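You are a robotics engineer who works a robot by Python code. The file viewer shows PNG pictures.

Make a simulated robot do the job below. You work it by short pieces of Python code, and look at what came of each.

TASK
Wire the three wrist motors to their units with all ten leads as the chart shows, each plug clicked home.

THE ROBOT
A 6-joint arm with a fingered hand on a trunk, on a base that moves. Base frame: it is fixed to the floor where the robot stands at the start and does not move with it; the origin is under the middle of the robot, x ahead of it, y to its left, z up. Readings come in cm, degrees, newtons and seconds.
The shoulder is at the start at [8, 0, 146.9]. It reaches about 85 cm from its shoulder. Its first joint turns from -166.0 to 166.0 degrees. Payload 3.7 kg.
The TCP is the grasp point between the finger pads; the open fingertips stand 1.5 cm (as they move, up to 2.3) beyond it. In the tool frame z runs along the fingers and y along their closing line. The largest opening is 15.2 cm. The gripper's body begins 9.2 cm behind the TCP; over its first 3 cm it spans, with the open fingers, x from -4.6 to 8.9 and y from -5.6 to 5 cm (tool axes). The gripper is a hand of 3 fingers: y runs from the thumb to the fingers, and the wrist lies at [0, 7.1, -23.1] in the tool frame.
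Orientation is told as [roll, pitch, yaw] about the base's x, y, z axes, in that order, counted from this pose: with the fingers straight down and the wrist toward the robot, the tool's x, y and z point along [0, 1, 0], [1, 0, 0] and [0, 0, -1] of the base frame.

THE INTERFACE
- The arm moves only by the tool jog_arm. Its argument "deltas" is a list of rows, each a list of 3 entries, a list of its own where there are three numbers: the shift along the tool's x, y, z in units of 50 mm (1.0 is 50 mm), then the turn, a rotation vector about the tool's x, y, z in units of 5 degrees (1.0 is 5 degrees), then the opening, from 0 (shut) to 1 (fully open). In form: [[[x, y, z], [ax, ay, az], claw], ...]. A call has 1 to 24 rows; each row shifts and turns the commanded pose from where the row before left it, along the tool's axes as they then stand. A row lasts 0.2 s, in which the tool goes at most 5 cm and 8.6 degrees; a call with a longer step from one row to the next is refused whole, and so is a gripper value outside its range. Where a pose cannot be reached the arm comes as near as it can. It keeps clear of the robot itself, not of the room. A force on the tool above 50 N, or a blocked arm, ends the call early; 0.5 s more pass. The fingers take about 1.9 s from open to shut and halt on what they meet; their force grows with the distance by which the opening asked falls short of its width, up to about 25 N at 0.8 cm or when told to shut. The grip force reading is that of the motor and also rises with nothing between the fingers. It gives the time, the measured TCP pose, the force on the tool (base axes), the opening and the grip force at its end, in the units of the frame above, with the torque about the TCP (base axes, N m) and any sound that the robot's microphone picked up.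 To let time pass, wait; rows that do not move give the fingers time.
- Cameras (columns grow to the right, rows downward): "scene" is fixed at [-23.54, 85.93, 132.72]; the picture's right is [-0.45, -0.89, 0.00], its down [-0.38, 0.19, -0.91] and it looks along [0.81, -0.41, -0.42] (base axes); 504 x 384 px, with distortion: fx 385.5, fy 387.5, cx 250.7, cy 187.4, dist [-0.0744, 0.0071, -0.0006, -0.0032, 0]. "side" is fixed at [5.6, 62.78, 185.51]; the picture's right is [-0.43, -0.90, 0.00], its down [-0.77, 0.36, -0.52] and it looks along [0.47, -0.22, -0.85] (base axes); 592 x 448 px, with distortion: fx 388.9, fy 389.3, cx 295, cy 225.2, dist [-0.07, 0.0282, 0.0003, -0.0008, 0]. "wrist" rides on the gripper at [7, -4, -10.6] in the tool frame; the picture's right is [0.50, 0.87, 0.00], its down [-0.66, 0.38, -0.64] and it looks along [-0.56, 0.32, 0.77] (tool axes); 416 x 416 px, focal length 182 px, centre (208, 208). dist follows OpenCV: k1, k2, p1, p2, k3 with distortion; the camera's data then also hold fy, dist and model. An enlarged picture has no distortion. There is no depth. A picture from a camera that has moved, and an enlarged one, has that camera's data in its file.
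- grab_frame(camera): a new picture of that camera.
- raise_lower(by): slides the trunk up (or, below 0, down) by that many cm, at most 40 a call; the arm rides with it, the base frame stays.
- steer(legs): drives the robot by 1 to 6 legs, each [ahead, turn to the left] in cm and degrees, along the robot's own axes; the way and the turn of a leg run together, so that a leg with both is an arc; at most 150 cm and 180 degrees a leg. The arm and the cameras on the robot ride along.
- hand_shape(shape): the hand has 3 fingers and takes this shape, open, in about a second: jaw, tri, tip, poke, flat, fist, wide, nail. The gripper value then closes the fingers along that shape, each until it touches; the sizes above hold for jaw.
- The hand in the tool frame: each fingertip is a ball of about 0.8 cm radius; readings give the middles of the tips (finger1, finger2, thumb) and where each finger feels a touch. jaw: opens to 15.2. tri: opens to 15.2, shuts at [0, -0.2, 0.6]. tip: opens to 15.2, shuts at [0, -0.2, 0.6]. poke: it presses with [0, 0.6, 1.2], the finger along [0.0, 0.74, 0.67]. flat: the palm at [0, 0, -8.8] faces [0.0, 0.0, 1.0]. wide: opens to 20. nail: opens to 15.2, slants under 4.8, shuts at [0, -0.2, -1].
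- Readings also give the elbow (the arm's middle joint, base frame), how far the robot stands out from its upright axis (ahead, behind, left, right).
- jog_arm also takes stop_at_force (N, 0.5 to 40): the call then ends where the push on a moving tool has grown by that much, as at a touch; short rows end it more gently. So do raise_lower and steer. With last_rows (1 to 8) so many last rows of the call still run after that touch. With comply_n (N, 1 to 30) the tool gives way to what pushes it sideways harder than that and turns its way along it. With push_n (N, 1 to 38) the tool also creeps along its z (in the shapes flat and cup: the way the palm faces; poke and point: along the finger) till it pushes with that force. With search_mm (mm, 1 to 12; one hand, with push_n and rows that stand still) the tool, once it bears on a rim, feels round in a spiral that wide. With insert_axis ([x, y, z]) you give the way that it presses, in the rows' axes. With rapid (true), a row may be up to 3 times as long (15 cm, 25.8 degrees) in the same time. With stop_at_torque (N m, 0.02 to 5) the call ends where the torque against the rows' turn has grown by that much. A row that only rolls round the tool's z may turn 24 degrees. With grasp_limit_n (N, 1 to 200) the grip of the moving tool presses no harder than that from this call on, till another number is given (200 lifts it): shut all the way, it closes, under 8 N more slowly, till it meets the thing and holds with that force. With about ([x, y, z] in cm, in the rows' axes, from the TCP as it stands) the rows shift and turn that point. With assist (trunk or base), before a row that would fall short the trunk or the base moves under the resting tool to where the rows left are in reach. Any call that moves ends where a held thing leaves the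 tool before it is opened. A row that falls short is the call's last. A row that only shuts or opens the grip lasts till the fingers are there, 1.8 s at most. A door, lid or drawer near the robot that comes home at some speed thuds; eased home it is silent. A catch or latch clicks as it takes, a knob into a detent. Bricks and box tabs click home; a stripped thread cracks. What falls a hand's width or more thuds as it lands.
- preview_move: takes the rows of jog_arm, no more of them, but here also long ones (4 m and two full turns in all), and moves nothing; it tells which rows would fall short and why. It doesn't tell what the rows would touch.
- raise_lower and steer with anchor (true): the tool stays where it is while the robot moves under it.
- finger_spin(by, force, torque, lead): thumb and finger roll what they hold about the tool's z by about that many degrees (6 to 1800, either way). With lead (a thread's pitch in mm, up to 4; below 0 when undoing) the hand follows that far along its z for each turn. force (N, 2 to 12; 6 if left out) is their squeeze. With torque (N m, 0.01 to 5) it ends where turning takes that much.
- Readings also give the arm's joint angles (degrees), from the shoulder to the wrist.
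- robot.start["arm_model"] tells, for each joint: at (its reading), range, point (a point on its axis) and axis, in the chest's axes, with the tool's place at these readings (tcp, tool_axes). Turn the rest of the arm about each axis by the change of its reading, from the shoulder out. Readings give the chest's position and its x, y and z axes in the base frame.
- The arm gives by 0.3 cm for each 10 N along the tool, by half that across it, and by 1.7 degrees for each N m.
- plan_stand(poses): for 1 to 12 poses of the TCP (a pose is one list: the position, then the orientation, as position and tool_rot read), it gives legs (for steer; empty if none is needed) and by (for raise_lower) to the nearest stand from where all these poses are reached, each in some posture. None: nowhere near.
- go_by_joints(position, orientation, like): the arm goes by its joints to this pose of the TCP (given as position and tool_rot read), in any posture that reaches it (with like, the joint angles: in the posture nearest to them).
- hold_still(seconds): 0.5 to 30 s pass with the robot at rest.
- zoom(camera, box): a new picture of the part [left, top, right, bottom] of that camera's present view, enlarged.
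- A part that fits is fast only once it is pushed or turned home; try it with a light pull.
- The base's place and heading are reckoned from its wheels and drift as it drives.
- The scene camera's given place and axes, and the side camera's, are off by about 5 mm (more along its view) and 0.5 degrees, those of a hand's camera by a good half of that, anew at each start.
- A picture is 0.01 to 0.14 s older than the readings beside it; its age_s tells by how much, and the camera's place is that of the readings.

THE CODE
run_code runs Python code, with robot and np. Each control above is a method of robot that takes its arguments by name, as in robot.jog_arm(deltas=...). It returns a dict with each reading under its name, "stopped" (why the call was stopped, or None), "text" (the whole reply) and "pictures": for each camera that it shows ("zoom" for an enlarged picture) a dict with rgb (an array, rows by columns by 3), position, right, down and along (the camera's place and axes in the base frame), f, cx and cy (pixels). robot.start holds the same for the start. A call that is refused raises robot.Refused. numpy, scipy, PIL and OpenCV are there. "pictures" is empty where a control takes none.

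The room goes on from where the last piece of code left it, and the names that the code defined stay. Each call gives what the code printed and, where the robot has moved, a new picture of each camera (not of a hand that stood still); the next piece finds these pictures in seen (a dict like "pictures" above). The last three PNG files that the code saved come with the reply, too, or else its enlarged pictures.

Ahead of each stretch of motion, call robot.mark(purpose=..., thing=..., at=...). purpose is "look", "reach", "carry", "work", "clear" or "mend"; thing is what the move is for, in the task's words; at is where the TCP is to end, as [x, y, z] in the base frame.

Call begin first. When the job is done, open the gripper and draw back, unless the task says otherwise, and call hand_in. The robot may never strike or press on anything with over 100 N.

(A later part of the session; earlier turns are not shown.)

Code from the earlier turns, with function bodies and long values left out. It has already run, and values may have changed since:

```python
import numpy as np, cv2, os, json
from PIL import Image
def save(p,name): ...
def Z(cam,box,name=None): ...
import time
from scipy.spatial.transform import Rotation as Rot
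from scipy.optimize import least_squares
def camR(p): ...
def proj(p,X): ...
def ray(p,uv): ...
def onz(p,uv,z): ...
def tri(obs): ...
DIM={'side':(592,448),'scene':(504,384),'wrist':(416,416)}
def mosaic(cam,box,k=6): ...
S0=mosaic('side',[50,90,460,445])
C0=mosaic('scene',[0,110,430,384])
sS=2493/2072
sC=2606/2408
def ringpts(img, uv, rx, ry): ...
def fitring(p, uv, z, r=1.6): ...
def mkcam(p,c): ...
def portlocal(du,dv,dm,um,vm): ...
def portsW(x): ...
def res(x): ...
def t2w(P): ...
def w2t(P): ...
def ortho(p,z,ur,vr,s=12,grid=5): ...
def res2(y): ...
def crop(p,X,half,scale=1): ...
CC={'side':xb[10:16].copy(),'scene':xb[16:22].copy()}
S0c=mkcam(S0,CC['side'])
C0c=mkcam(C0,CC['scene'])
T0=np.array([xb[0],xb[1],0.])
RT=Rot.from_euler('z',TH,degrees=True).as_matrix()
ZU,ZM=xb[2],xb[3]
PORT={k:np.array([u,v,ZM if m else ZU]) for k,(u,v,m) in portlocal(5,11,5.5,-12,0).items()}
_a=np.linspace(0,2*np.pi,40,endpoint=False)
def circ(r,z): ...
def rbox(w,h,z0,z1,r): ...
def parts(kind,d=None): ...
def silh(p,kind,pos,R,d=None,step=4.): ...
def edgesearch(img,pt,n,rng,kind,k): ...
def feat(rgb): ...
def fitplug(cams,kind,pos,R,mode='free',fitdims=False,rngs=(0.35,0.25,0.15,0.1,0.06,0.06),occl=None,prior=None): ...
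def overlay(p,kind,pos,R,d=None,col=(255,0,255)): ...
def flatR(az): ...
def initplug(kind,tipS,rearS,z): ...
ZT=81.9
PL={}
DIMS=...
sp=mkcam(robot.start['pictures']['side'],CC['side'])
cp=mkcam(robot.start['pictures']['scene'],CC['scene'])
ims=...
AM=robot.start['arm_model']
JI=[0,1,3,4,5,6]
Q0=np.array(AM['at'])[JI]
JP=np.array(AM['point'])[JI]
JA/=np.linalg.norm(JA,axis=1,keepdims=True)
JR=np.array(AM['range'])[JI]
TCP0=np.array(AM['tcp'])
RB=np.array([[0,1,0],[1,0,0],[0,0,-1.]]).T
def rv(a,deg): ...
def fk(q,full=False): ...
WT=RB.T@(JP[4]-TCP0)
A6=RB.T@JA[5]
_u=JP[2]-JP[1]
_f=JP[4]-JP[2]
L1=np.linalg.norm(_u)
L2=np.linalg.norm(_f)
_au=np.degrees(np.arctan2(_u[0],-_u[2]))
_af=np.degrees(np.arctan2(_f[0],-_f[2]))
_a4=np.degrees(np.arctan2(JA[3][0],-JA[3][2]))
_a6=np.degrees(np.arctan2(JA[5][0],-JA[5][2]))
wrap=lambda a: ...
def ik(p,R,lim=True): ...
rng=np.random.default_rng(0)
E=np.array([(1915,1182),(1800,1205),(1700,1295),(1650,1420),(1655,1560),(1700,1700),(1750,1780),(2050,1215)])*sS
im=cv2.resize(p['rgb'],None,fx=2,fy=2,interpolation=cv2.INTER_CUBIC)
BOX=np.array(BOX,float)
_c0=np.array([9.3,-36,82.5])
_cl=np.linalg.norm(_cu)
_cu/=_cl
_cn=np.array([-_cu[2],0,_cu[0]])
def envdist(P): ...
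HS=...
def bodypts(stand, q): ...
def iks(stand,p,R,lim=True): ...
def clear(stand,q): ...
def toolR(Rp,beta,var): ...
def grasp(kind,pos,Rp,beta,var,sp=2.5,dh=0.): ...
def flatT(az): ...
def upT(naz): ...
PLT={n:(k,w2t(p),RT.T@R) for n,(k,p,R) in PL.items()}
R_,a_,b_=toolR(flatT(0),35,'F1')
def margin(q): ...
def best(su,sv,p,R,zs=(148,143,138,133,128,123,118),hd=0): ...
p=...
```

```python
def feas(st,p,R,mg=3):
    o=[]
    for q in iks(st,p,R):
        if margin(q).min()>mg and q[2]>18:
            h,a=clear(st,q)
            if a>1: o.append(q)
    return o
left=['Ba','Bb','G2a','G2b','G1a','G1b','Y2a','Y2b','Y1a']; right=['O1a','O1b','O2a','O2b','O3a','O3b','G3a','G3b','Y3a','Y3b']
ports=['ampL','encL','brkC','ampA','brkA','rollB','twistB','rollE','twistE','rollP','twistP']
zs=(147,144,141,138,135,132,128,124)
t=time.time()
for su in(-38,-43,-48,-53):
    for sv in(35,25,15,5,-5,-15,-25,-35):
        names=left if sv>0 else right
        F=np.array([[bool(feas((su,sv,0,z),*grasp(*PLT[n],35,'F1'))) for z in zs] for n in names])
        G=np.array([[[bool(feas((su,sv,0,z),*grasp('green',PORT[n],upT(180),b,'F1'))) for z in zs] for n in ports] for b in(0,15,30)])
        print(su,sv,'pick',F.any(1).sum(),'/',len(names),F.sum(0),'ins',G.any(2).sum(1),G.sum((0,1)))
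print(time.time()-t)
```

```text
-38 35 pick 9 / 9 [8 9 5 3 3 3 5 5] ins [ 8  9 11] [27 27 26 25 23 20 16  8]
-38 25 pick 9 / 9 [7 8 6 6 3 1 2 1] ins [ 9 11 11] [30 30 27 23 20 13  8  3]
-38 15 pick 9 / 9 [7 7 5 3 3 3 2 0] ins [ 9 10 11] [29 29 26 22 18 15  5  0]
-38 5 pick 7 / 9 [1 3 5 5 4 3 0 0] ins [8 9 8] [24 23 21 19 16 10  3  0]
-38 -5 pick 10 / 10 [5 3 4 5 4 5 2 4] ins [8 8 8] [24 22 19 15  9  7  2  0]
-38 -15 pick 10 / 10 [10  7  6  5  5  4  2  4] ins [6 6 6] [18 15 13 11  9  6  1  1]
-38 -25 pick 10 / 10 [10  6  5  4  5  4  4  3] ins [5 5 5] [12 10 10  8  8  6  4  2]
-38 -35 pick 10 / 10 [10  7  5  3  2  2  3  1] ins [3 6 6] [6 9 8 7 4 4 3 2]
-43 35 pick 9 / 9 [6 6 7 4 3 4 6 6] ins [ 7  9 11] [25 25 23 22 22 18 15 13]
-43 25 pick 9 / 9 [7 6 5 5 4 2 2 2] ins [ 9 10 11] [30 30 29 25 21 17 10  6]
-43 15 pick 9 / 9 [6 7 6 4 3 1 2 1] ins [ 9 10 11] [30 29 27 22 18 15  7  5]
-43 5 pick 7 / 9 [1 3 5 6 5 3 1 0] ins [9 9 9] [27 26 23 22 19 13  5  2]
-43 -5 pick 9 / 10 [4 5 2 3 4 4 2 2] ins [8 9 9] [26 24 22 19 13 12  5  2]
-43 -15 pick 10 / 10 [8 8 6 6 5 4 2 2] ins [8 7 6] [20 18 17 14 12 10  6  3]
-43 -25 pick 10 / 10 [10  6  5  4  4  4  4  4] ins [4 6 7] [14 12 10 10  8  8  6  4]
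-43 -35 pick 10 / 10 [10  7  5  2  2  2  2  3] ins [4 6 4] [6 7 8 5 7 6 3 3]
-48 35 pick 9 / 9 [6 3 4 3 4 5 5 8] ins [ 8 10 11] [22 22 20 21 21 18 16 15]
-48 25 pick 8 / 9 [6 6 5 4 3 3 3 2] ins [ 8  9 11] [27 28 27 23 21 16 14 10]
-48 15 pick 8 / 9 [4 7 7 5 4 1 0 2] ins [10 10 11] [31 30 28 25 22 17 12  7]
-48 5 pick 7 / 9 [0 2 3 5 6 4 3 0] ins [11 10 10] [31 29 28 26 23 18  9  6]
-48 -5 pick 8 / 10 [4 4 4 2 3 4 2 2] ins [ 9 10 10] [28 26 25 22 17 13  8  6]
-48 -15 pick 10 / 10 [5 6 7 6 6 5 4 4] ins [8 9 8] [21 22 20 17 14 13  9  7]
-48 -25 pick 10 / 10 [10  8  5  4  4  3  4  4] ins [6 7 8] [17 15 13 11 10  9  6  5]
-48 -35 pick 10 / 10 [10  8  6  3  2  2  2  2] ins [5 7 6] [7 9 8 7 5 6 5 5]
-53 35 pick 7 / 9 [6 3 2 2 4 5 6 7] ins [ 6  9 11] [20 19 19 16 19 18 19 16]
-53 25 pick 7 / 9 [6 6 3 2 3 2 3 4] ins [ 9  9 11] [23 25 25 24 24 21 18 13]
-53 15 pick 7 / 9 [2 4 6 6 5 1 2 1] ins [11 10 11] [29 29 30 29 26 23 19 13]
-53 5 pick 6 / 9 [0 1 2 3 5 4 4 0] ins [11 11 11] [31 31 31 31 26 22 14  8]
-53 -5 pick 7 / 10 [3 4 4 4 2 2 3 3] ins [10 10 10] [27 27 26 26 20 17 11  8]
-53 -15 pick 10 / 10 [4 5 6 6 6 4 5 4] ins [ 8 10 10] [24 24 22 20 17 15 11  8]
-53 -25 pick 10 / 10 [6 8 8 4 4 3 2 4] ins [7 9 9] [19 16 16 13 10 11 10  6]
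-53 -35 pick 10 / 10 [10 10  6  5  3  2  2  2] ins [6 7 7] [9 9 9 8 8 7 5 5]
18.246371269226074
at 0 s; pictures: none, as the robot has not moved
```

```python
def standat(su,sv,hd,z): return (su-8*np.cos(np.radians(hd)),sv-8*np.sin(np.radians(hd)),hd,z)
for su,sv in[(-38,20),(-36,24),(-40,26)]:
  print('==',su,sv)
  for z in(147,141):
    st=standat(su,sv,40,z)
    for n in['Ba','Bb','G2a','G1a','Y2a','Y1a']:
        print(z,n,[(q.round().astype(int).tolist(),np.round(clear(st,q),1).tolist()) for q in iks(st,*grasp(*PLT[n],35,'F1'))])
    if z==147:
      for n in['ampL','encL','twistE']:
        for b in(0,15,32):
            print(z,n,b,[(q.round().astype(int).tolist(),np.round(clear(st,q),1).tolist()) for q in iks(st,*grasp('blue',PORT[n],upT(180),b,'F1'))])
```

```text
== -38 20
147 Ba [([-36, -2, 70, -39, -92, -141], [3.5, 13.2]), ([144, -59, 70, 106, -41, -70], [3.5, 13.2]), ([144, -59, 70, -74, 41, 110], [3.5, 13.2])]
147 Bb [([-45, -3, 71, -35, -98, -135], [3.5, 13.3]), ([135, -58, 71, 114, -39, -69], [3.6, 13.3]), ([135, -58, 71, -66, 39, 111], [3.5, 13.3])]
147 G2a [([-14, 11, 54, -44, -82, -148], [3.7, 13.4])]
147 G1a []
147 Y2a [([-7, 21, 38, -52, -62, -158], [3.5, 13.1])]
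147 Y1a []
147 ampL 0 [([43, 35, 59, -34, -72, -119], [9.7, 16.2])]
147 ampL 15 [([44, 22, 76, -36, -64, -113], [9.0, 18.6])]
147 ampL 32 [([44, 12, 83, -43, -47, -98], [7.3, 15.3]), ([44, 12, 83, 137, 47, 82], [7.4, 15.3])]
147 encL 0 [([56, 39, 50, -30, -62, -128], [9.7, 16.2])]
147 encL 15 [([58, 26, 69, -27, -54, -125], [9.0, 19.1]), ([58, 26, 69, 153, 54, 55], [9.0, 19.1])]
147 encL 32 [([61, 16, 77, -28, -36, -116], [7.3, 15.4]), ([61, 16, 77, 152, 36, 64], [7.4, 15.4])]
147 twistE 0 []
147 twistE 15 [([108, -5, 106, -161, 55, -8], [9.0, 17.5])]
147 twistE 32 [([121, -8, 99, 49, -50, 152], [7.3, 15.6]), ([121, -8, 99, -131, 50, -28], [7.3, 15.7])]
141 Ba [([-36, -6, 89, -41, -103, -151], [3.5, 12.1])]
141 Bb [([-45, -7, 89, -37, -109, -143], [3.5, 12.1])]
141 G2a [([-14, 6, 75, -44, -94, -160], [3.7, 13.3])]
141 G1a []
141 Y2a []
141 Y1a [([43, 18, 58, 45, -57, 19], [1.1, 2.2])]
== -36 24
147 Ba [([-39, -9, 78, -38, -94, -140], [3.5, 13.2]), ([141, -57, 78, 98, -39, -57], [3.5, 13.2]), ([141, -57, 78, -82, 39, 123], [3.5, 13.2])]
147 Bb [([-50, -9, 78, -33, -100, -131], [3.5, 13.3]), ([130, -57, 78, 109, -35, -58], [3.6, 13.3]), ([130, -57, 78, -71, 35, 122], [3.5, 13.3])]
147 G2a [([-13, 3, 66, -44, -83, -151], [3.7, 13.4])]
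147 G1a []
147 Y2a [([-5, 10, 55, -50, -64, -165], [3.5, 13.1])]
147 Y1a [([49, 23, 34, 57, -49, -4], [1.1, 2.2]), ([-131, -53, 34, -83, -40, -59], [1.1, 2.2]), ([-131, -53, 34, 97, 40, 121], [1.1, 2.2])]
147 ampL 0 [([48, 31, 65, -32, -72, -125], [9.7, 16.2])]
147 ampL 15 [([50, 20, 80, -32, -62, -119], [9.0, 18.3])]
147 ampL 32 [([51, 9, 87, -37, -44, -106], [7.3, 15.3]), ([51, 9, 87, 143, 44, 74], [7.4, 15.3])]
147 encL 0 [([61, 38, 53, -28, -61, -134], [9.7, 16.2])]
147 encL 15 [([64, 26, 71, -23, -52, -132], [9.0, 19.0]), ([64, 26, 71, 157, 52, 48], [9.0, 19.0])]
147 encL 32 [([67, 16, 77, -19, -34, -126], [7.3, 15.4]), ([67, 16, 77, 161, 34, 54], [7.4, 15.4])]
147 twistE 0 []
147 twistE 15 [([114, 0, 100, 24, -57, 165], [9.0, 17.2])]
147 twistE 32 [([126, -1, 93, 52, -54, 148], [7.3, 15.6]), ([126, -1, 93, -128, 54, -32], [7.3, 15.7])]
141 Ba [([-39, -13, 95, -40, -105, -148], [3.5, 11.9])]
141 Bb [([-50, -13, 95, -35, -111, -139], [3.5, 11.6])]
141 G2a [([-13, -2, 85, -44, -94, -162], [3.7, 13.0])]
141 G1a []
141 Y2a []
141 Y1a [([49, 14, 63, 46, -62, 15], [1.1, 2.2])]
== -40 26
147 Ba [([-27, -10, 79, -43, -87, -148], [3.5, 13.2]), ([153, -57, 79, 85, -43, -55], [3.5, 13.2]), ([153, -57, 79, -95, 43, 125], [3.5, 13.2])]
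147 Bb [([-38, -12, 80, -39, -93, -140], [3.5, 13.3]), ([142, -57, 80, 93, -39, -52], [3.6, 13.3]), ([142, -57, 80, -87, 39, 128], [3.5, 13.3])]
147 G2a [([-4, 5, 63, -47, -77, -157], [3.7, 13.4])]
147 G1a []
147 Y2a [([2, 14, 49, -52, -58, -168], [3.5, 13.1])]
147 Y1a []
147 ampL 0 [([50, 42, 46, -33, -63, -121], [9.7, 16.2])]
147 ampL 15 [([51, 28, 67, -32, -56, -118], [9.0, 19.3])]
147 ampL 32 [([53, 17, 76, -37, -40, -105], [7.3, 15.4]), ([53, 17, 76, 143, 40, 75], [7.4, 15.4])]
147 encL 0 []
147 encL 15 [([64, 36, 53, -25, -45, -128], [9.0, 19.4]), ([64, 36, 53, 155, 45, 52], [9.0, 19.4])]
147 encL 32 [([67, 25, 63, -22, -29, -123], [7.3, 15.4]), ([67, 25, 63, 158, 29, 57], [7.4, 15.4])]
147 twistE 0 []
147 twistE 15 [([109, 5, 94, 20, -54, 171], [9.0, 18.0]), ([109, 5, 94, -160, 54, -9], [9.0, 18.0])]
147 twistE 32 [([119, 3, 88, 49, -48, 153], [7.3, 15.6]), ([119, 3, 88, -131, 48, -27], [7.3, 15.7])]
141 Ba [([-27, -14, 96, -43, -97, -157], [3.5, 13.2])]
141 Bb [([-38, -16, 97, -40, -104, -149], [3.5, 13.3])]
141 G2a [([-4, 0, 82, -45, -88, -168], [3.7, 13.4])]
141 G1a []
141 Y2a []
141 Y1a [([51, 24, 48, 48, -59, 9], [1.1, 2.2]), ([-129, -65, 48, -83, -40, -60], [1.1, 2.2]), ([-129, -65, 48, 97, 40, 120], [1.1, 2.2])]
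at 0 s; pictures: none, as the robot has not moved
```

```python
from scipy.interpolate import CubicSpline, PchipInterpolator
# fixed cameras in the table frame, for good
def _tocam(p):
    return dict(position=w2t(p['position']),right=np.asarray(p['right'])@RT,down=np.asarray(p['down'])@RT,along=np.asarray(p['along'])@RT)
FIX={'side':_tocam(S0c),'scene':_tocam(C0c)}
OD={'R':RT.copy(),'o':T0.copy()}      # odometry = R@table+o
def o2t(P): return (np.asarray(P,float)-OD['o'])@OD['R']
def t2o(P): return np.asarray(P,float)@OD['R'].T+OD['o']
ST=dict(robot.start); LOG=[]
def upd(r,show=True):
    global ST
    ST=r; LOG.append({k:v for k,v in r.items() if k!='pictures'})
    if show:
        p,R=cur(); known=('time','position','tool_rot','force','moment','finger_gap','finger_force','shape','fingertips','joint angles','elbow','trunk travel','robot x','stands out','chest')
        print('t=%.1f tcp'%r['time'],p.round(2),'F',(np.array(r['force'])@OD['R']).round(1),'gap',r['finger_gap'],'ff',r['finger_force'],'q',np.array(r['joint angles'])[JI].round().astype(int),'zc',r['chest position'][2],'|',' ; '.join(l for l in r['text'].split('\n') if not l.startswith(known)))
    return r
def rawpose(r=None):
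    r=r or ST; return np.array(r['position'],float),Rot.from_euler('xyz',r['tool_rot'],degrees=True).as_matrix()@RB
def cur(r=None):
    p,R=rawpose(r); return o2t(p),OD['R'].T@R
def curq(): return np.array(ST['joint angles'])[JI]
def curstand():
    c=o2t(ST['chest position']); x=np.array(ST['chest axes'][0])@OD['R']
    h=ST['robot x, y, heading'][2]-np.degrees(np.arctan2(OD['R'][1,0],OD['R'][0,0]))
    h2=np.degrees(np.arctan2(x[1],x[0]))
    return (c[0],c[1],h2,c[2])
def fks(st,q):
    p,R=fk(q); Rb=rv([0,0,1],st[2]); return Rb@p+np.array([st[0],st[1],st[3]]),Rb@R
def nearq(st,p,R,q,lim=False):
    S=iks(st,p,R,lim)
    if not S: return None
    S=[q+wrap(s-q) if not lim else s for s in S]; return min(S,key=lambda s:np.abs(s-q).sum())
def ang(Ra,Rb): return np.degrees(np.linalg.norm(Rot.from_matrix(Ra.T@Rb).as_rotvec()))
def retime(P,Rs,vmax=3.5,wmax=6.5,acc=3):
    # dense path -> rows with soft start and end
    ds=np.maximum(np.linalg.norm(np.diff(P,axis=0),axis=1)/vmax,np.degrees((Rs[:-1].inv()*Rs[1:]).magnitude())/wmax)
    s=np.r_[0,np.cumsum(np.maximum(ds,1e-9))]; n=max(1,int(np.ceil(s[-1])))
    while True:
        k=np.arange(n)+1.; w=np.minimum(np.minimum(k/acc,(n+1-k)/acc),1)
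        if w.sum()>=s[-1]: break
        n+=1
    t=np.interp(np.cumsum(w)/w.sum()*s[-1],s,np.arange(len(s))); out=[]
    for x in t:
        i=min(int(x),len(s)-2); a=x-i
        out.append((P[i]*(1-a)+P[i+1]*a,(Rs[i]*Rot.from_rotvec((Rs[i].inv()*Rs[i+1]).as_rotvec()*a)).as_matrix()))
    return out
def dense_cart(W,n=30):
    P=[W[0][0]];Rs=[Rot.from_matrix(W[0][1])]
    for (p0,R0),(p1,R1) in zip(W[:-1],W[1:]):
        r=Rot.from_matrix(R0.T@R1).as_rotvec()
        for a in np.linspace(0,1,n+1)[1:]: P.append(p0+(p1-p0)*a); Rs.append(Rot.from_matrix(R0)*Rot.from_rotvec(r*a))
    return np.array(P),Rot.concatenate(Rs)
def dense_joint(st,Q,n=40):
    Q=np.array(Q,float); s=np.r_[0,np.cumsum(np.maximum(np.linalg.norm(np.diff(Q,axis=0),axis=1),1e-6)**0.7)]
    q=PchipInterpolator(s,Q)(np.linspace(0,s[-1],n*(len(Q)-1)+1)); F=[fks(st,x) for x in q]
    return np.array([f[0] for f in F]),Rot.from_matrix(np.array([f[1] for f in F]))
def check(poses,st=None,q=None,verbose=True):
    st=st or curstand(); q=curq() if q is None else q; mm=np.full(6,999.);hc=ac=99;dq=0;Q=[]
    for i,(p,R) in enumerate(poses):
        q2=nearq(st,p,R,q)
        if q2 is None:
            if verbose: print('  out of reach at',i,p.round(1))
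            return None
        dq=max(dq,np.abs(q2-q).max()); q=q2; Q.append(q); mm=np.minimum(mm,margin(q)); h,a=clear(st,q); hc=min(hc,h); ac=min(ac,a)
    if verbose: print('  rows',len(poses),'margins',mm.round(),'hand %.1f arm %.1f maxdq %.0f'%(hc,ac,dq),'end',q.round())
    return dict(m=mm.min(),hand=hc,arm=ac,dq=dq,Q=np.array(Q))
GRIP=[1.0]
def torows(poses,grip=None,start=None):
    p,R=start or cur(); rows=[]; n=len(poses)
    g=np.full(n,GRIP[0]) if grip is None else (np.full(n,grip) if np.isscalar(grip) else np.asarray(grip))
    for (p2,R2),gi in zip(poses,g):
        rows.append([((R.T@(p2-p))/5).tolist(),(np.degrees(Rot.from_matrix(R.T@R2).as_rotvec())/5).tolist(),float(gi)]); p,R=p2,R2
    return rows
def run(poses,grip=None,**kw):
    rows=torows(poses,grip)
    for i in range(0,len(rows),24):
        r=upd(robot.jog_arm(deltas=rows[i:i+24],**kw),show=True); GRIP[0]=rows[i:i+24][-1][2]
        if r['stopped']: break
    e=poses[-1][0]-cur()[0]; print('   left',e.round(2),round(ang(poses[-1][1],cur()[1]),2))
    return r
def mark(purpose,thing,p): robot.mark(purpose=purpose,thing=thing,at=[round(float(x),1) for x in t2o(p)])
st0=curstand(); print(np.round(st0,2), cur()[0].round(2), fks(st0,curq())[0].round(2))
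stL=standat(-38,20,40,st0[3])
pg,Rg=grasp(*PLT['Ba'],30,'F1',dh=0.25)
qh=nearq(stL,pg+[0,0,12],Rg,np.array([-36,-2,70,-39,-92,-141.])); print(qh,iks(stL,pg,Rg))
poses=retime(*dense_joint(st0,[nearq(st0,*cur(),curq()),(curq()+qh)/2+[0,3,4,0,2,0],qh]),vmax=4.5,wmax=8)
check(poses); print(poses[-1][0])
print(robot.preview_move(deltas=torows(poses,0.2)[:24])['text'])
```

```text
[-82.62 -11.34 -22.76 146.98] [-52.26 -23.99  79.9 ] [-52.21 -24.1   79.91]
[ -36.88685112   -4.96788054   98.05758068  -45.03913887 -115.17267053
 -161.20889835] [array([ -36.88685112,    2.06634932,   62.48325291,  -39.92989354,
        -93.90557452, -141.40156114]), array([143.11314888, -55.98769318,  62.48325291, 116.04384132,
       -45.45426677, -82.99828959]), array([143.11314888, -55.98769318,  62.48325291, -63.95615868,
        45.46268074,  97.00624818])]
  rows 25 margins [127.  61.  49. 119.  -0.  11.] hand 14.3 arm 18.3 maxdq 7 end [ -37.   -5.   98.  -45. -115. -161.]
[-63.13880523 -21.08452798  96.00307888]
every row is in reach
fingertips at the last pose, as now bent (base frame): [[18.4, -4.6, 102.4], [18.0, 5.2, 91.5], [28.3, -5.0, 91.7]]
at 0 s; pictures: scene, wrist, side
```

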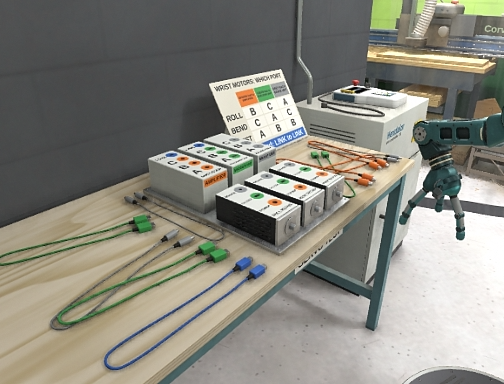

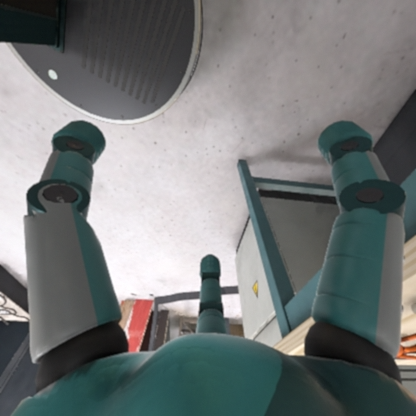

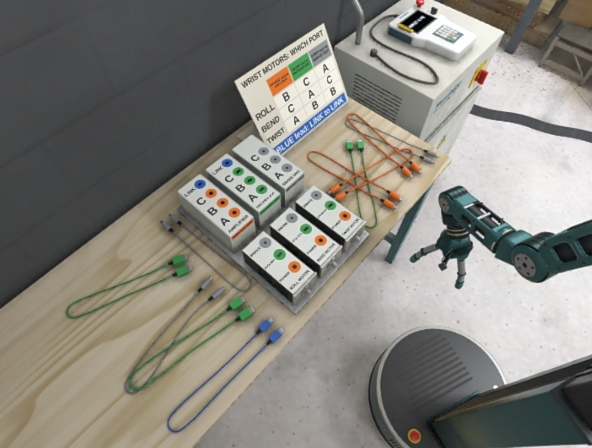

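```python
ph,Rh=grasp(*PLT['Ba'],45,'F1',dh=0.25); ph=ph+[0,2,10]
qh=nearq(stL,ph,Rh,np.array([-36,-2,70,-39,-92,-141.])); print(qh.round())
def simdrive(st,legs,n=20):
    out=[];u,v,h,z=st
    for d,a in legs:
        for i in range(n):
            h+=a/n/2; u+=d/n*np.cos(np.radians(h)); v+=d/n*np.sin(np.radians(h)); h+=a/n/2; out.append((u,v,h,z))
    return out
f=least_squares(lambda x:np.array(simdrive(st0,[[x[0],x[1]],[x[2],x[3]]])[-1][:3])-stL[:3],[5,65,42,0]); print(f.x)
f=least_squares(lambda x:np.array(simdrive(st0,[[x[0],x[1]],[x[2],0]])[-1][:3])-stL[:3],[5,65,42]); print(f.x,f.cost)
legs=[[f.x[0],f.x[1]],[f.x[2],0]]
print(np.min([clear(s,qh) for s in simdrive(st0,legs)],0), min(envdist(fks(s,qh)[0][None])[0] for s in simdrive(st0,legs)))
poses=retime(*dense_joint(st0,[nearq(st0,*cur(),curq()),qh]),vmax=4.5,wmax=8)
c=check(poses)
if c['m']>0.5:
    mark('reach','blue lead',ph)
    n=len(poses); r=run(poses,grip=np.interp(np.arange(n),[0,n-4],[1,3.0/15.2])); print(r['fingertips'])
```

```text
[ -36.  -10.  107.  -40. -107. -154.]
[ 8.50556423 61.63462144 39.45704601  1.12337199]
[ 9.43870247 62.75799341 38.66778217] 2.335028279454195e-28
[12.84653865 17.74578021] 7.9949343108690405
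  rows 24 margins [128.  56.  40. 124.   1.  18.] hand 15.4 arm 18.1 maxdq 7 end [ -36.  -10.  107.  -40. -107. -154.]
t=5.3 tcp [-61.54 -20.36  93.87] F [ 0.7  0.3 -0.2] gap 3.0 ff 0.1 q [ -35  -10  107  -39 -107 -155] zc 146.98 | joints allow a turn about the tool's z of: [20.0, -20.0]
   left [-0.09  0.07  0.1 ] 0.39
[[1.94, 1.06, 0.52], [-1.92, 1.14, 0.47], [0.06, -2.21, 0.57]]
at 5 s; pictures: scene, wrist, side
```

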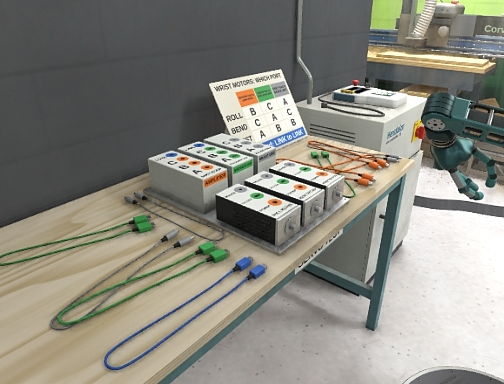

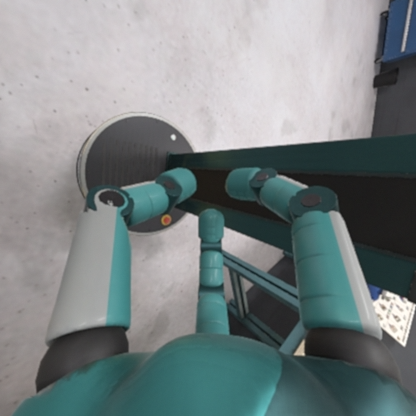

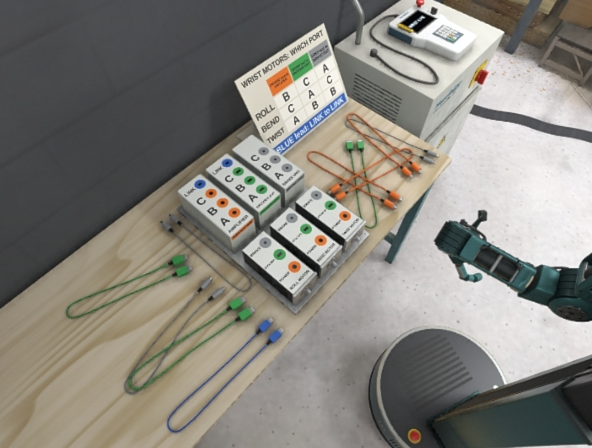

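```python
w1=Z('wrist',[130,130,290,290]); w2=Z('wrist',[70,110,350,390]); s1=Z('scene',[425,125,504,210])
h=416
Image.fromarray(np.hstack([cv2.resize(w1['rgb'],(700,700),interpolation=cv2.INTER_CUBIC),cv2.resize(s1['rgb'],(921,700),interpolation=cv2.INTER_CUBIC)])).save('a.png')
```

```text
at 5 s; pictures: a.png
```

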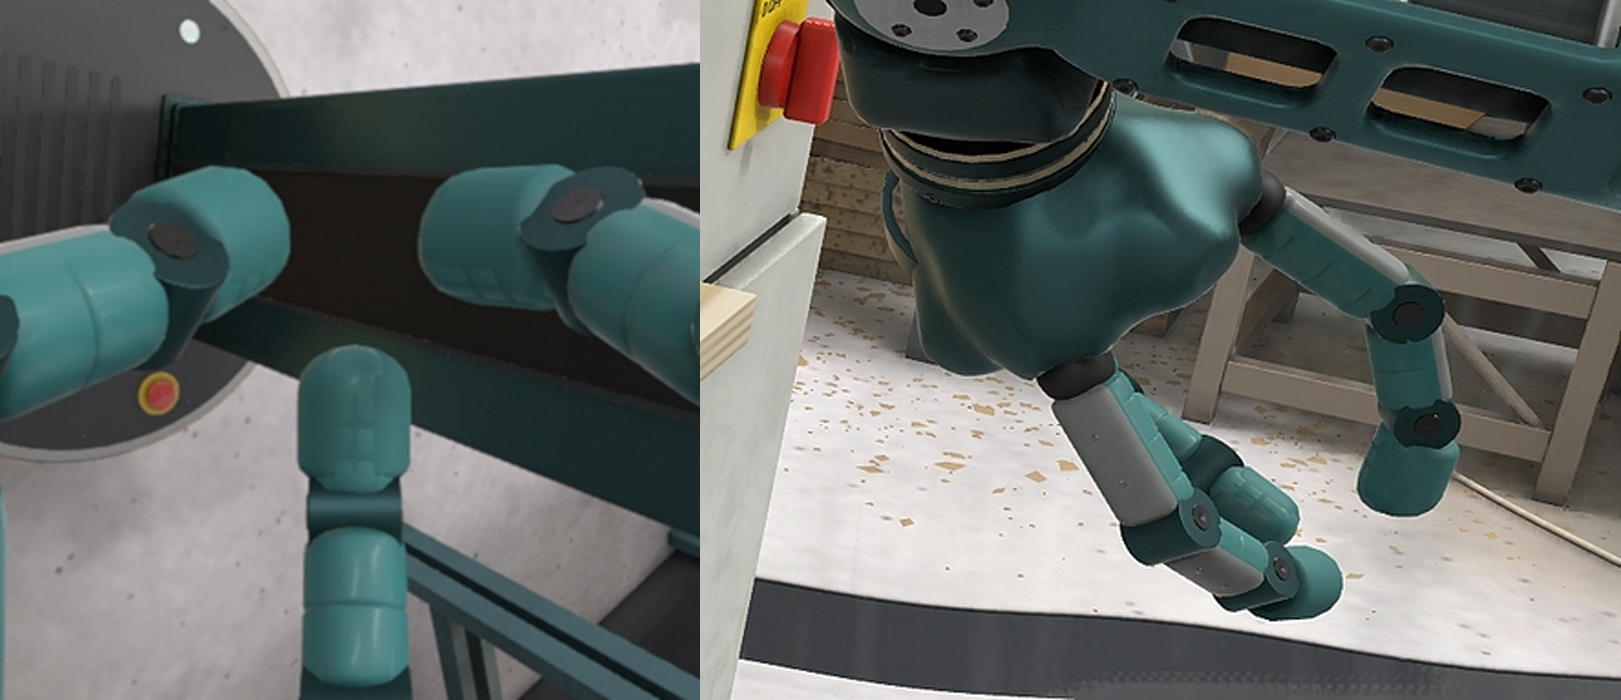

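```python
def toolcam(p,r=None):
    P,R=rawpose(r); q=dict(p); q['position']=(np.asarray(p['position'])-P)@R
    for k in('right','down','along'): q[k]=np.asarray(p[k])@R
    return q
wt=toolcam(w1); print(wt['position'],camR(wt).round(3))
def onplane(p,uv,n,d):
    r_=ray(p,np.array(uv,float)); o=np.asarray(p['position']); return o+r_*((d-o@n)/(r_@n))
for nm,uv,az in[('f1 distal',np.array([172,242])*416/700,30),('th distal',np.array([580,205])*416/700,-90)]:
    e=np.array([np.cos(np.radians(az)),np.sin(np.radians(az)),0]); n=np.array([-e[1],e[0],0]); n*=np.sign(n@wt['position']); X=onplane(wt,uv,n,0.85); print(nm,(X@e).round(2),X[2].round(2))
wr=toolcam(seen['wrist'])
for nm,uv,az in[('f1 kn',(108,199),30),('th kn',(315,198),-90)]:
    e=np.array([np.cos(np.radians(az)),np.sin(np.radians(az)),0]); n=np.array([-e[1],e[0],0]); n*=np.sign(n@wt['position']); X=onplane(wr,uv,n,0.95); print(nm,(X@e).round(2),X[2].round(2))
print(legs)
r=upd(robot.steer(legs=[[round(float(a),1),round(float(b),1)] for a,b in legs])); print(np.round(curstand(),1),np.round(stL,1), r['robot x, y, heading'], r['chest axes'])
```

```text
[  6.95357944  -4.08122064 -10.708612  ] [[ 0.498  0.867  0.002]
 [-0.663  0.383 -0.643]
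 [-0.558  0.319  0.766]]
f1 distal -3.75 3.51
th distal -6.54 7.41
f1 kn -15.15 8.82
th kn -17.13 10.35
[[np.float64(9.438702468786387), np.float64(62.757993410739175)], [np.float64(38.66778217229361), 0]]
t=11.0 tcp [-26.72  28.83  93.84] F [0.1 0.4 0.5] gap 3.05 ff 0.1 q [ -35   -9  107  -39 -107 -155] zc 146.87 | 
[-44.3  14.6  39.3 146.9] [-44.1  14.9  40.  147. ] [25.18, 38.22, 61.8] [[0.4684, 0.8835, -0.0012], [-0.8835, 0.4684, 0.0], [0.0005, 0.001, 1.0]]
at 11 s; pictures: scene, wrist, side
```

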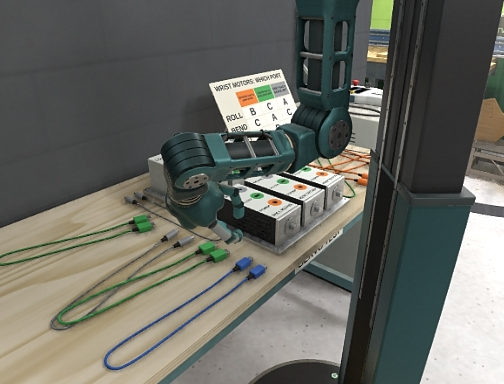

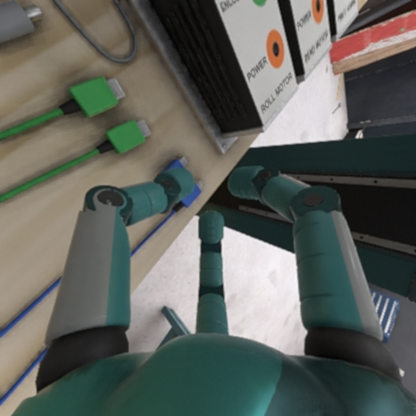

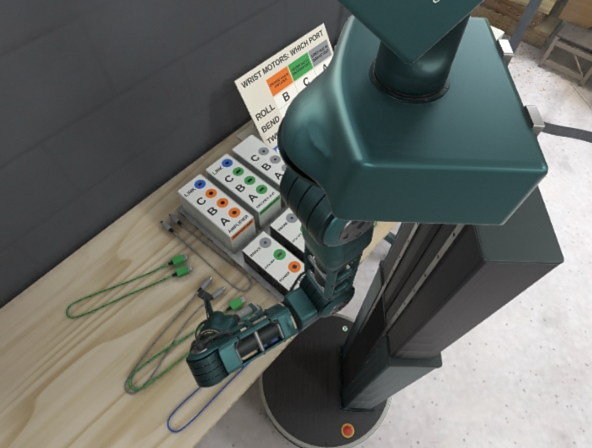

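```python
HE=np.zeros(6)   # hand-eye correction in tool frame (shift cm, rotvec deg)
MOUNT=dict(position=np.array([6.97,-4.03,-10.63]))
def tcam(p,name,r=None):
    q={k:v for k,v in p.items()}
    if name in FIX: q.update(FIX[name]); return q
    P,R=rawpose(r); Rc=camR(p)@R@Rot.from_rotvec(np.radians(HE[3:])).as_matrix().T@R.T
    q['position']=o2t(np.asarray(p['position'])+R@HE[:3]); q['right'],q['down'],q['along']=Rc@OD['R']; return q
RAWFIX={c:{k:v for k,v in robot.start['pictures'][c].items() if k!='rgb'} for c in FIX}
def look(name,X,half):
    # enlarged picture round table point X, half-size in cm
    base=tcam(RAWFIX[name] if name in FIX else robot.grab_frame(camera='wrist')['pictures']['wrist'],name)
    c=proj(base,np.array(X,float)); d=(np.array(X)-base['position'])@base['along']; h=max(half*base['f']/d,DIM[name][1]/12)
    W,H=DIM[name]; h=min(h,H/2); x=np.clip(c[0],h,W-h); y=np.clip(c[1],h,H-h)
    return tcam(Z(name,[int(round(x-h)),int(round(y-h)),int(round(x+h)),int(round(y+h))]),name)
def tips(r=None):
    p,R=cur(r); return np.array((r or ST)['fingertips'])@R.T+p
def drawball(im,p,X,rad=0.8,col=(255,255,0)):
    d=X-np.asarray(p['position']); L=np.linalg.norm(d); d/=L; a=np.cross(d,[0.3,0.5,0.81]); a/=np.linalg.norm(a); b=np.cross(d,a)
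    if d@np.asarray(p['along'])<0.2: return
    for q in proj(p,X+rad*(np.outer(np.cos(_a),a)+np.outer(np.sin(_a),b))): cv2.circle(im,(int(round(q[0]*8)),int(round(q[1]*8))),6,col,-1,cv2.LINE_AA,3)
def draw(p,plugs=(),ports=(),balls=True):
    im=np.ascontiguousarray(p['rgb']).copy()
    for k,pos,R in plugs:
        if (pos-p['position'])@p['along']>3: im=overlay(dict(p,rgb=im),k,pos,R)
    for n in ports:
        if (PORT[n]-p['position'])@p['along']>3:
            for q in proj(p,PORT[n]+circ(1.7,0)): cv2.circle(im,(int(round(q[0]*8)),int(round(q[1]*8))),6,(255,0,0),-1,cv2.LINE_AA,3)
    if balls:
        for X in tips(): drawball(im,p,X)
    return im
def show(ims,name='a.png',h=None):
    h=h or max(i.shape[0] for i in ims)
    Image.fromarray(np.hstack([cv2.resize(i,(int(i.shape[1]*h/i.shape[0]),h),interpolation=cv2.INTER_AREA if i.shape[0]>h else cv2.INTER_CUBIC) for i in ims])).save(name)
W1raw=mosaic('wrist',[0,0,340,260],k=3); R1=ST; W1=tcam(W1raw,'wrist')
show([draw(W1,[PLT[n] for n in('Ba','Bb','G2a','G2b','Y2b')],['rollP','bendP','rollE'])],'a.png')
sc=look('scene',cur()[0],7); show([draw(crop(sc,cur()[0],150,2))],'b.png')
```

```text
at 11 s; pictures: a.png, b.png
```

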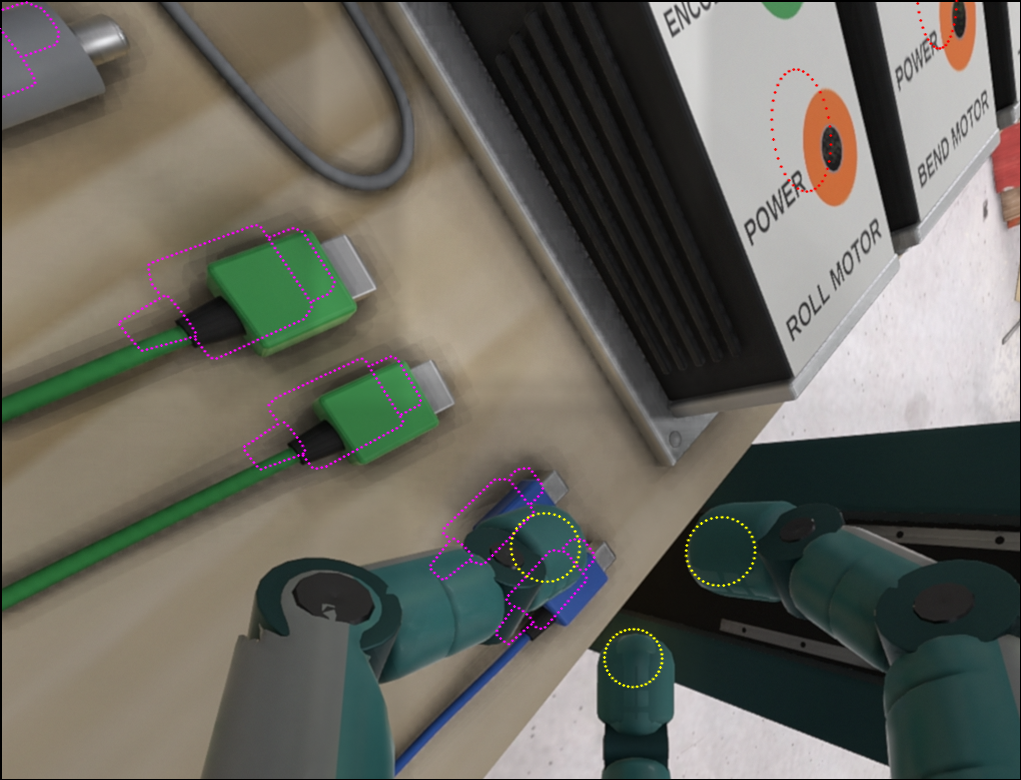

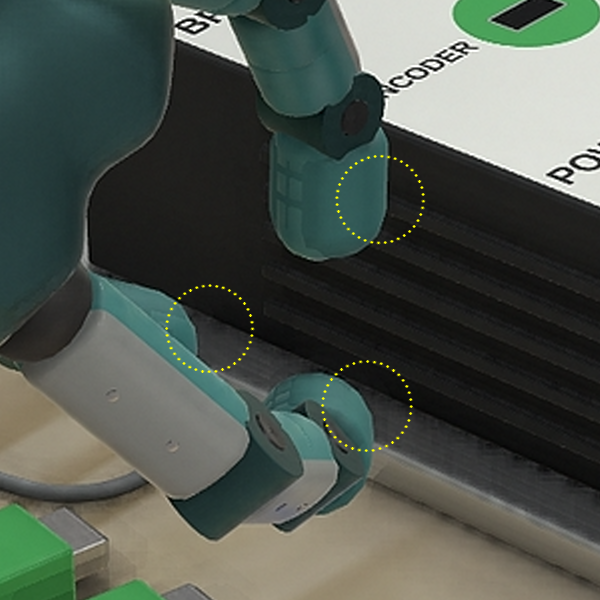

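```python
S0t=tcam(S0,'side'); C0t=tcam(C0,'scene')
screw1=tri([(S0t,np.array((1241,1096))*sS),(C0t,np.array((1553,759))*sC)])[0]; print(screw1)
def lp(n,x): return PLT[n][1]+PLT[n][2]@np.array(x,float)
pts=[(PORT['rollP'],(831,148)),(PORT['bendP'],(959,20)),(screw1,(675,439)),(lp('G2a',[0,.35,1.1]),(361,261)),(lp('G2b',[0,.35,1.1]),(444,381)),(lp('Ba',[0,.4,1.1]),(562,478)),(lp('Bb',[0,.4,1.1]),(609,549)),(lp('G2a',[0,0,-4.6]),(187,333)),(lp('G2b',[0,0,-4.6]),(297,451))]
X=np.array([a for a,b in pts]); U=np.array([b for a,b in pts],float)
f=least_squares(lambda c:(proj(mkcam(W1,c),X)-U).ravel(),np.zeros(6)); print(f.x.round(2),f.fun.round(1))
def ringobs(p,img,n,rc):
    X=PORT[n]+np.stack([1.7*np.cos(_b),1.7*np.sin(_b),0*_b+0.0],-1)
    if ((X-p['position'])@p['along']).min()<3: return None
    q=proj(p,X); e=np.roll(q,-1,0)-np.roll(q,1,0); e/=np.linalg.norm(e,axis=1,keepdims=True); nn=np.stack([e[:,1],-e[:,0]],-1)
    sc=p['f']/((PORT[n]-p['position'])@p['along']); o,g=edgesearch(img,q,nn,max(2.5,rc*sc),None,0); ok=g>1.5
    return X[ok],(q+nn*o[:,None])[ok],nn[ok],np.minimum(g[ok]/4,1)/sc
_b=np.linspace(0,2*np.pi,60,endpoint=False)
def plugobs(p,img,kind,pos,R,rc,skip=(2,)):
    sc=p['f']/((pos-p['position'])@p['along']); out=[]; Ps=parts(kind)[0]
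    for k,i0,i1,w,pt,n in silh(p,kind,pos,R,None,step=max(2.,0.12*sc)):
        if len(pt)==0 or k in skip: continue
        o,g=edgesearch(img,pt,n,max(2.5,rc*sc),kind,k); ok=g>1.0
        X=(Ps[k][i0]*(1-w[:,None])+Ps[k][i1]*w[:,None])@R.T+pos
        out.append((X[ok],(pt+n*o[:,None])[ok],n[ok],np.minimum(g[ok]/4,1)/sc))
    return out
def fitcam(p,ports=(),plugs=(),c=None,rngs=(0.3,0.2,0.12,0.08,0.05),occl=None,wpri=(0.01,0.01)):
    img=feat(p['rgb']); c=np.zeros(6) if c is None else np.array(c,float)
    for rc in rngs:
        q=mkcam(p,c); O=[ringobs(q,img,n,rc) for n in ports]; O=[o for o in O if o is not None]
        for pl in plugs: O+=plugobs(q,img,*pl,rc)
        X,T,N,Wt=[np.concatenate([o[i] for o in O]) for i in range(4)]
        if occl is not None:
            ok=~occl(q,X); X,T,N,Wt=X[ok],T[ok],N[ok],Wt[ok]
        f=least_squares(lambda c:np.r_[((proj(mkcam(p,c),X)-T)*N).sum(1)*Wt,c[:3]*wpri[0],c[3:]*wpri[1]],c,loss='cauchy',f_scale=max(0.012,rc*0.2)); c=f.x
    return c,float(np.median(np.abs(f.fun))),(X,T,N,Wt)
c1,e,ob1=fitcam(W1,['rollP','bendP','rollE'],[PLT[n] for n in('G2a','G2b','Y2b')],f.x); print(c1.round(3),e)
W1c=mkcam(W1,c1)
show([draw(W1c,[PLT[n] for n in('Ba','Bb','G2a','G2b','Y2b')],['rollP','bendP','rollE'],False)],'a.png')
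```

```text
[-29.51896749  17.94942037  82.92713345]
[ 0.31  0.87  0.05  0.48 -0.67  1.41] [-2.   1.9  0.4 -1.1  0.2  0.6  2.9 -0.2  0.5 -1.7  0.3 -0.1  1.8 -1.1
 -0.6  0.3 -2.9  1. ]
[ 0.588  0.998 -0.29  -0.104 -0.09   1.075] 0.00903863887827945
at 11 s; pictures: a.png
```

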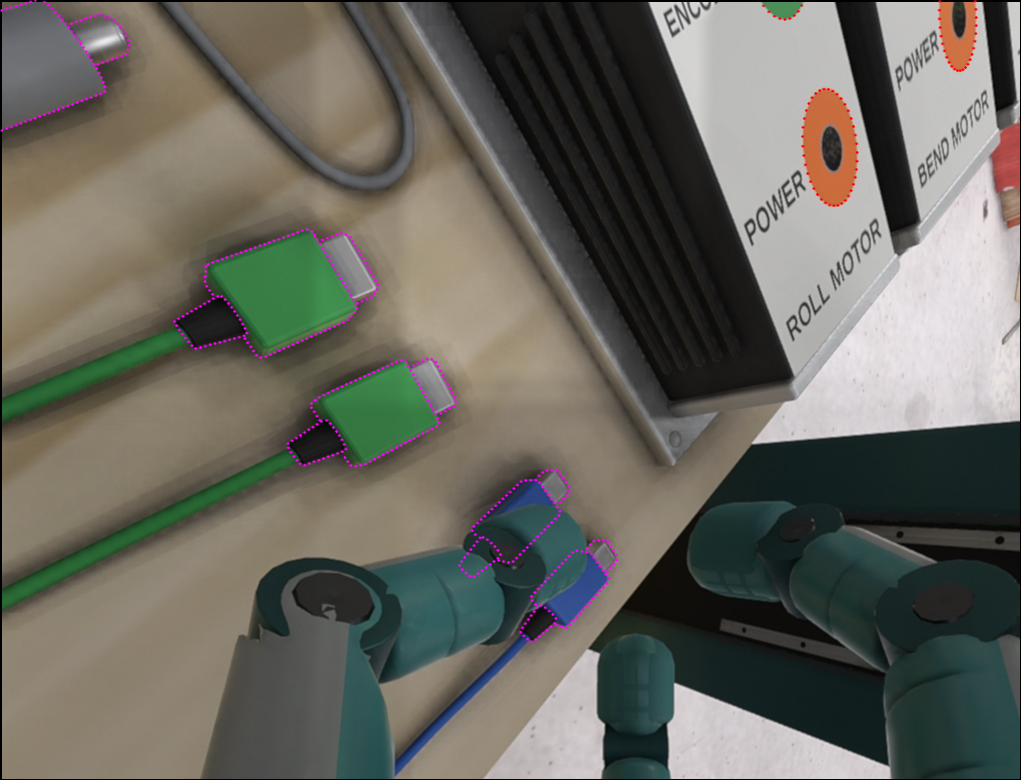

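```python
Wf_raw=mosaic('wrist',[85,155,345,260],k=5); Wf=tcam(Wf_raw,'wrist')
print(np.abs(Wf['position']-W1['position']).max())
Wf=mkcam(Wf,c1)
Xc=cur()[0]+[0.5,1,0]
Cf=crop(look('scene',Xc,7),Xc+[0,1.5,1],130,3); Sf=crop(look('side',Xc,7),Xc,130,3)
show([Wf['rgb']],'a.png'); show([Cf['rgb'],Sf['rgb']],'b.png'); print(Wf['rgb'].shape)
```

```text
0.0
(521, 1298, 3)
at 11 s; pictures: a.png, b.png
```

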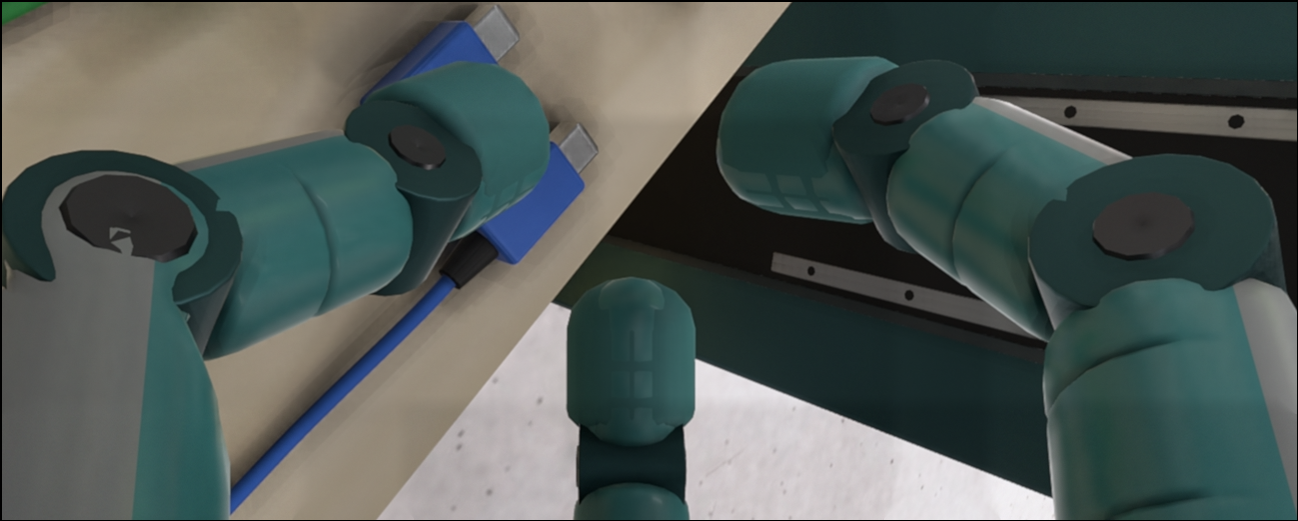

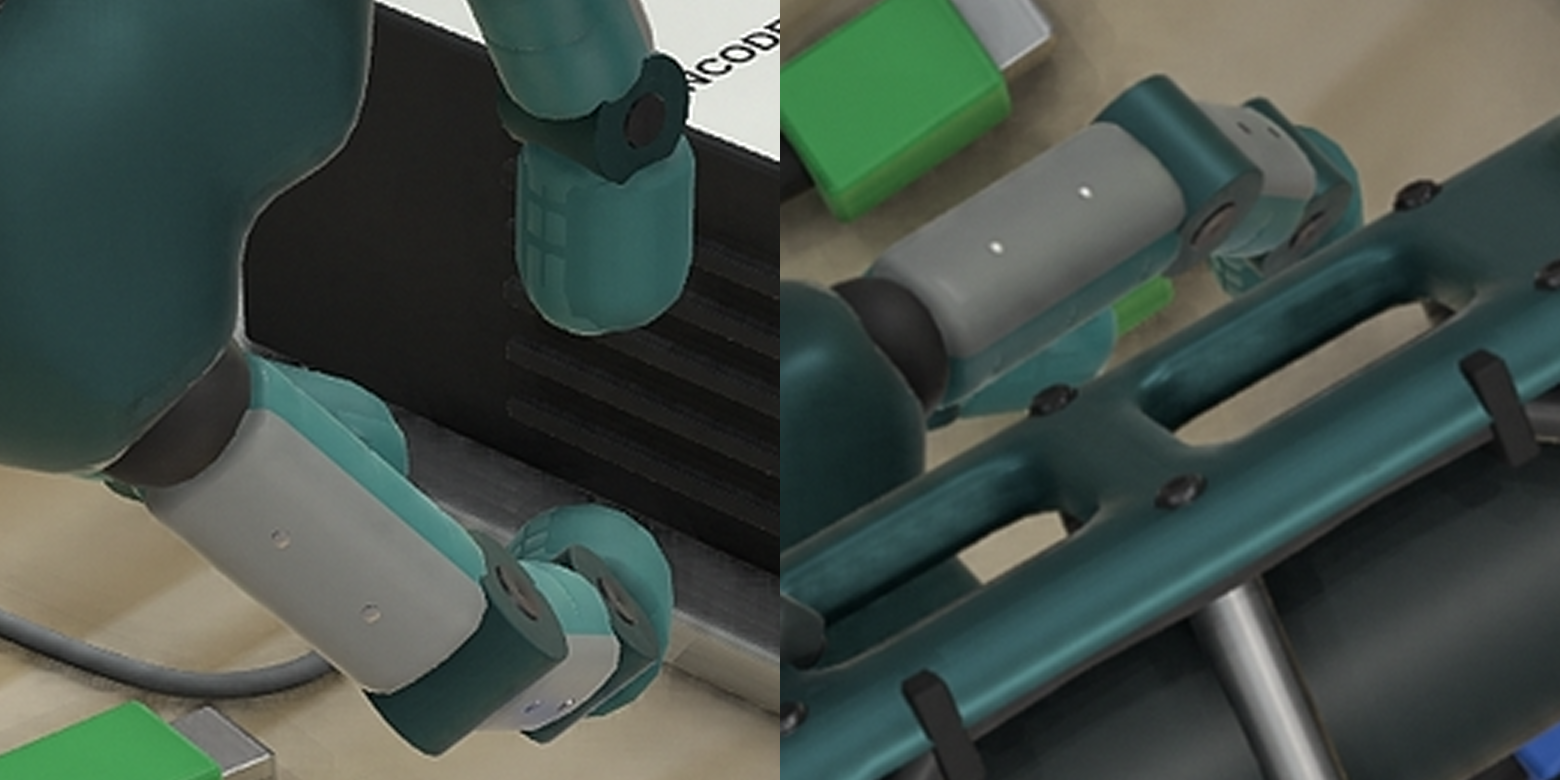

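```python
FAZ={'f1':30,'f2':150,'th':-90}
def er(f): a=np.radians(FAZ[f]); return np.array([np.cos(a),np.sin(a),0]),np.array([-np.sin(a),np.cos(a),0])
caps=[(Wf,'th',0,(127,214)),(Wf,'th',1,(417,147)),(Wf,'f1',1,(901,103)),(Wf,'f1',0,(1143,225)),(Cf,'f1',1,(646,120)),(Cf,'f2',0,(517,586)),(Cf,'f2',1,(617,598)),(Sf,'f1',0,(434,228)),(Sf,'f1',1,(526,238))]
sil=[(Wf,'f2',[(567,370),(695,370),(631,277),(580,298),(682,297)]),(Wf,'f1',[(718,140),(722,178),(735,90),(760,67),(800,59),(850,57),(750,203),(820,218)]),(Wf,'th',[(549,140),(540,100),(515,74),(480,63),(440,67),(545,180),(500,215)]),
(Cf,'f1',[(515,230),(693,220),(600,334),(545,322),(660,312),(522,280),(688,270)]),(Cf,'f2',[(590,503),(640,520),(668,570),(672,620),(540,515)]),(Cf,'th',[(408,450),(385,405)])]
p0,R0=cur(); Rc1=Rot.from_rotvec(np.radians(c1[3:])).as_matrix(); R0c=Rc1@R0; p0c=W1c['position']+Rc1@(p0-W1['position'])
print('tool by nominal mount',p0c.round(2),'reading',p0.round(2))
def segray(o,d,A,B):
    s=np.linspace(0,1,41)[:,None]; P=A+(B-A)*s; return np.linalg.norm(np.cross(P-o,d),axis=1).min()
def rr(x):
    p=p0c+R0c@x[:3]; R=R0c@Rot.from_rotvec(np.radians(x[3:6])).as_matrix(); r=[]
    for c,fn,j,uv in caps:
        e,n=er(fn); rj,zj,w=x[6+3*j:9+3*j]; n=n*np.sign((c['position']-p)@R@n); X=p+R@(e*rj+[0,0,zj]+n*w)
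        r+=list((proj(c,X)-uv)/c['f']*((X-c['position'])@c['along'])/0.02)
    for c,fn,uvs in sil:
        e,n=er(fn); A=p+R@(e*x[9]+[0,0,x[10]]); B=p+R@(e*x[12]+[0,0,x[13]])
        for uv in uvs: r.append((segray(c['position'],ray(c,np.array(uv,float)),A,B)-x[14])/0.04)
    return np.r_[r,x[:2]/0.3,x[2]/0.1,x[3:6]/0.4]
f=least_squares(rr,np.r_[np.zeros(6),5,-3.3,1,3.3,-0.6,0.9,2.3,0.5,1.0]); print(f.x.round(2)); print(f.fun.round(1))
xf=f.x; ptrue=p0c+R0c@xf[:3]; Rtrue=R0c@Rot.from_rotvec(np.radians(xf[3:6])).as_matrix(); print(ST['fingertips'])
```

```text
tool by nominal mount [-26.04  29.67  93.55] reading [-26.72  28.83  93.84]
[-0.01  0.22 -0.   -0.58 -0.52 -0.33  5.42 -4.57  0.97  3.85 -1.14  0.75
  2.59  0.36  1.08]
[  6.3   5.2 -15.3 -16.9  -6.7   8.1   5.8  -0.6  -4.7   5.4   3.6  -0.7
  -2.3  -3.5   1.2  -1.2  -1.4  -0.7   1.7  -2.5   0.3   2.8  -0.    0.8
   2.1   1.6   2.2   1.4   3.1  -0.1  -3.4  -2.   -0.4   0.4   0.6   0.2
  -0.3  -0.7   0.8  -0.3  -0.3   3.   -1.6   1.3  -1.6  -0.6  -0.8  -2.5
  -0.8   0.2  -2.4  -1.7  -0.    0.7  -0.   -1.4  -1.3  -0.8]
[[2.02, 1.22, 0.51], [-2.01, 1.2, 0.56], [0.02, -2.38, 0.58]]
at 11 s; pictures: none, as the robot has not moved
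```

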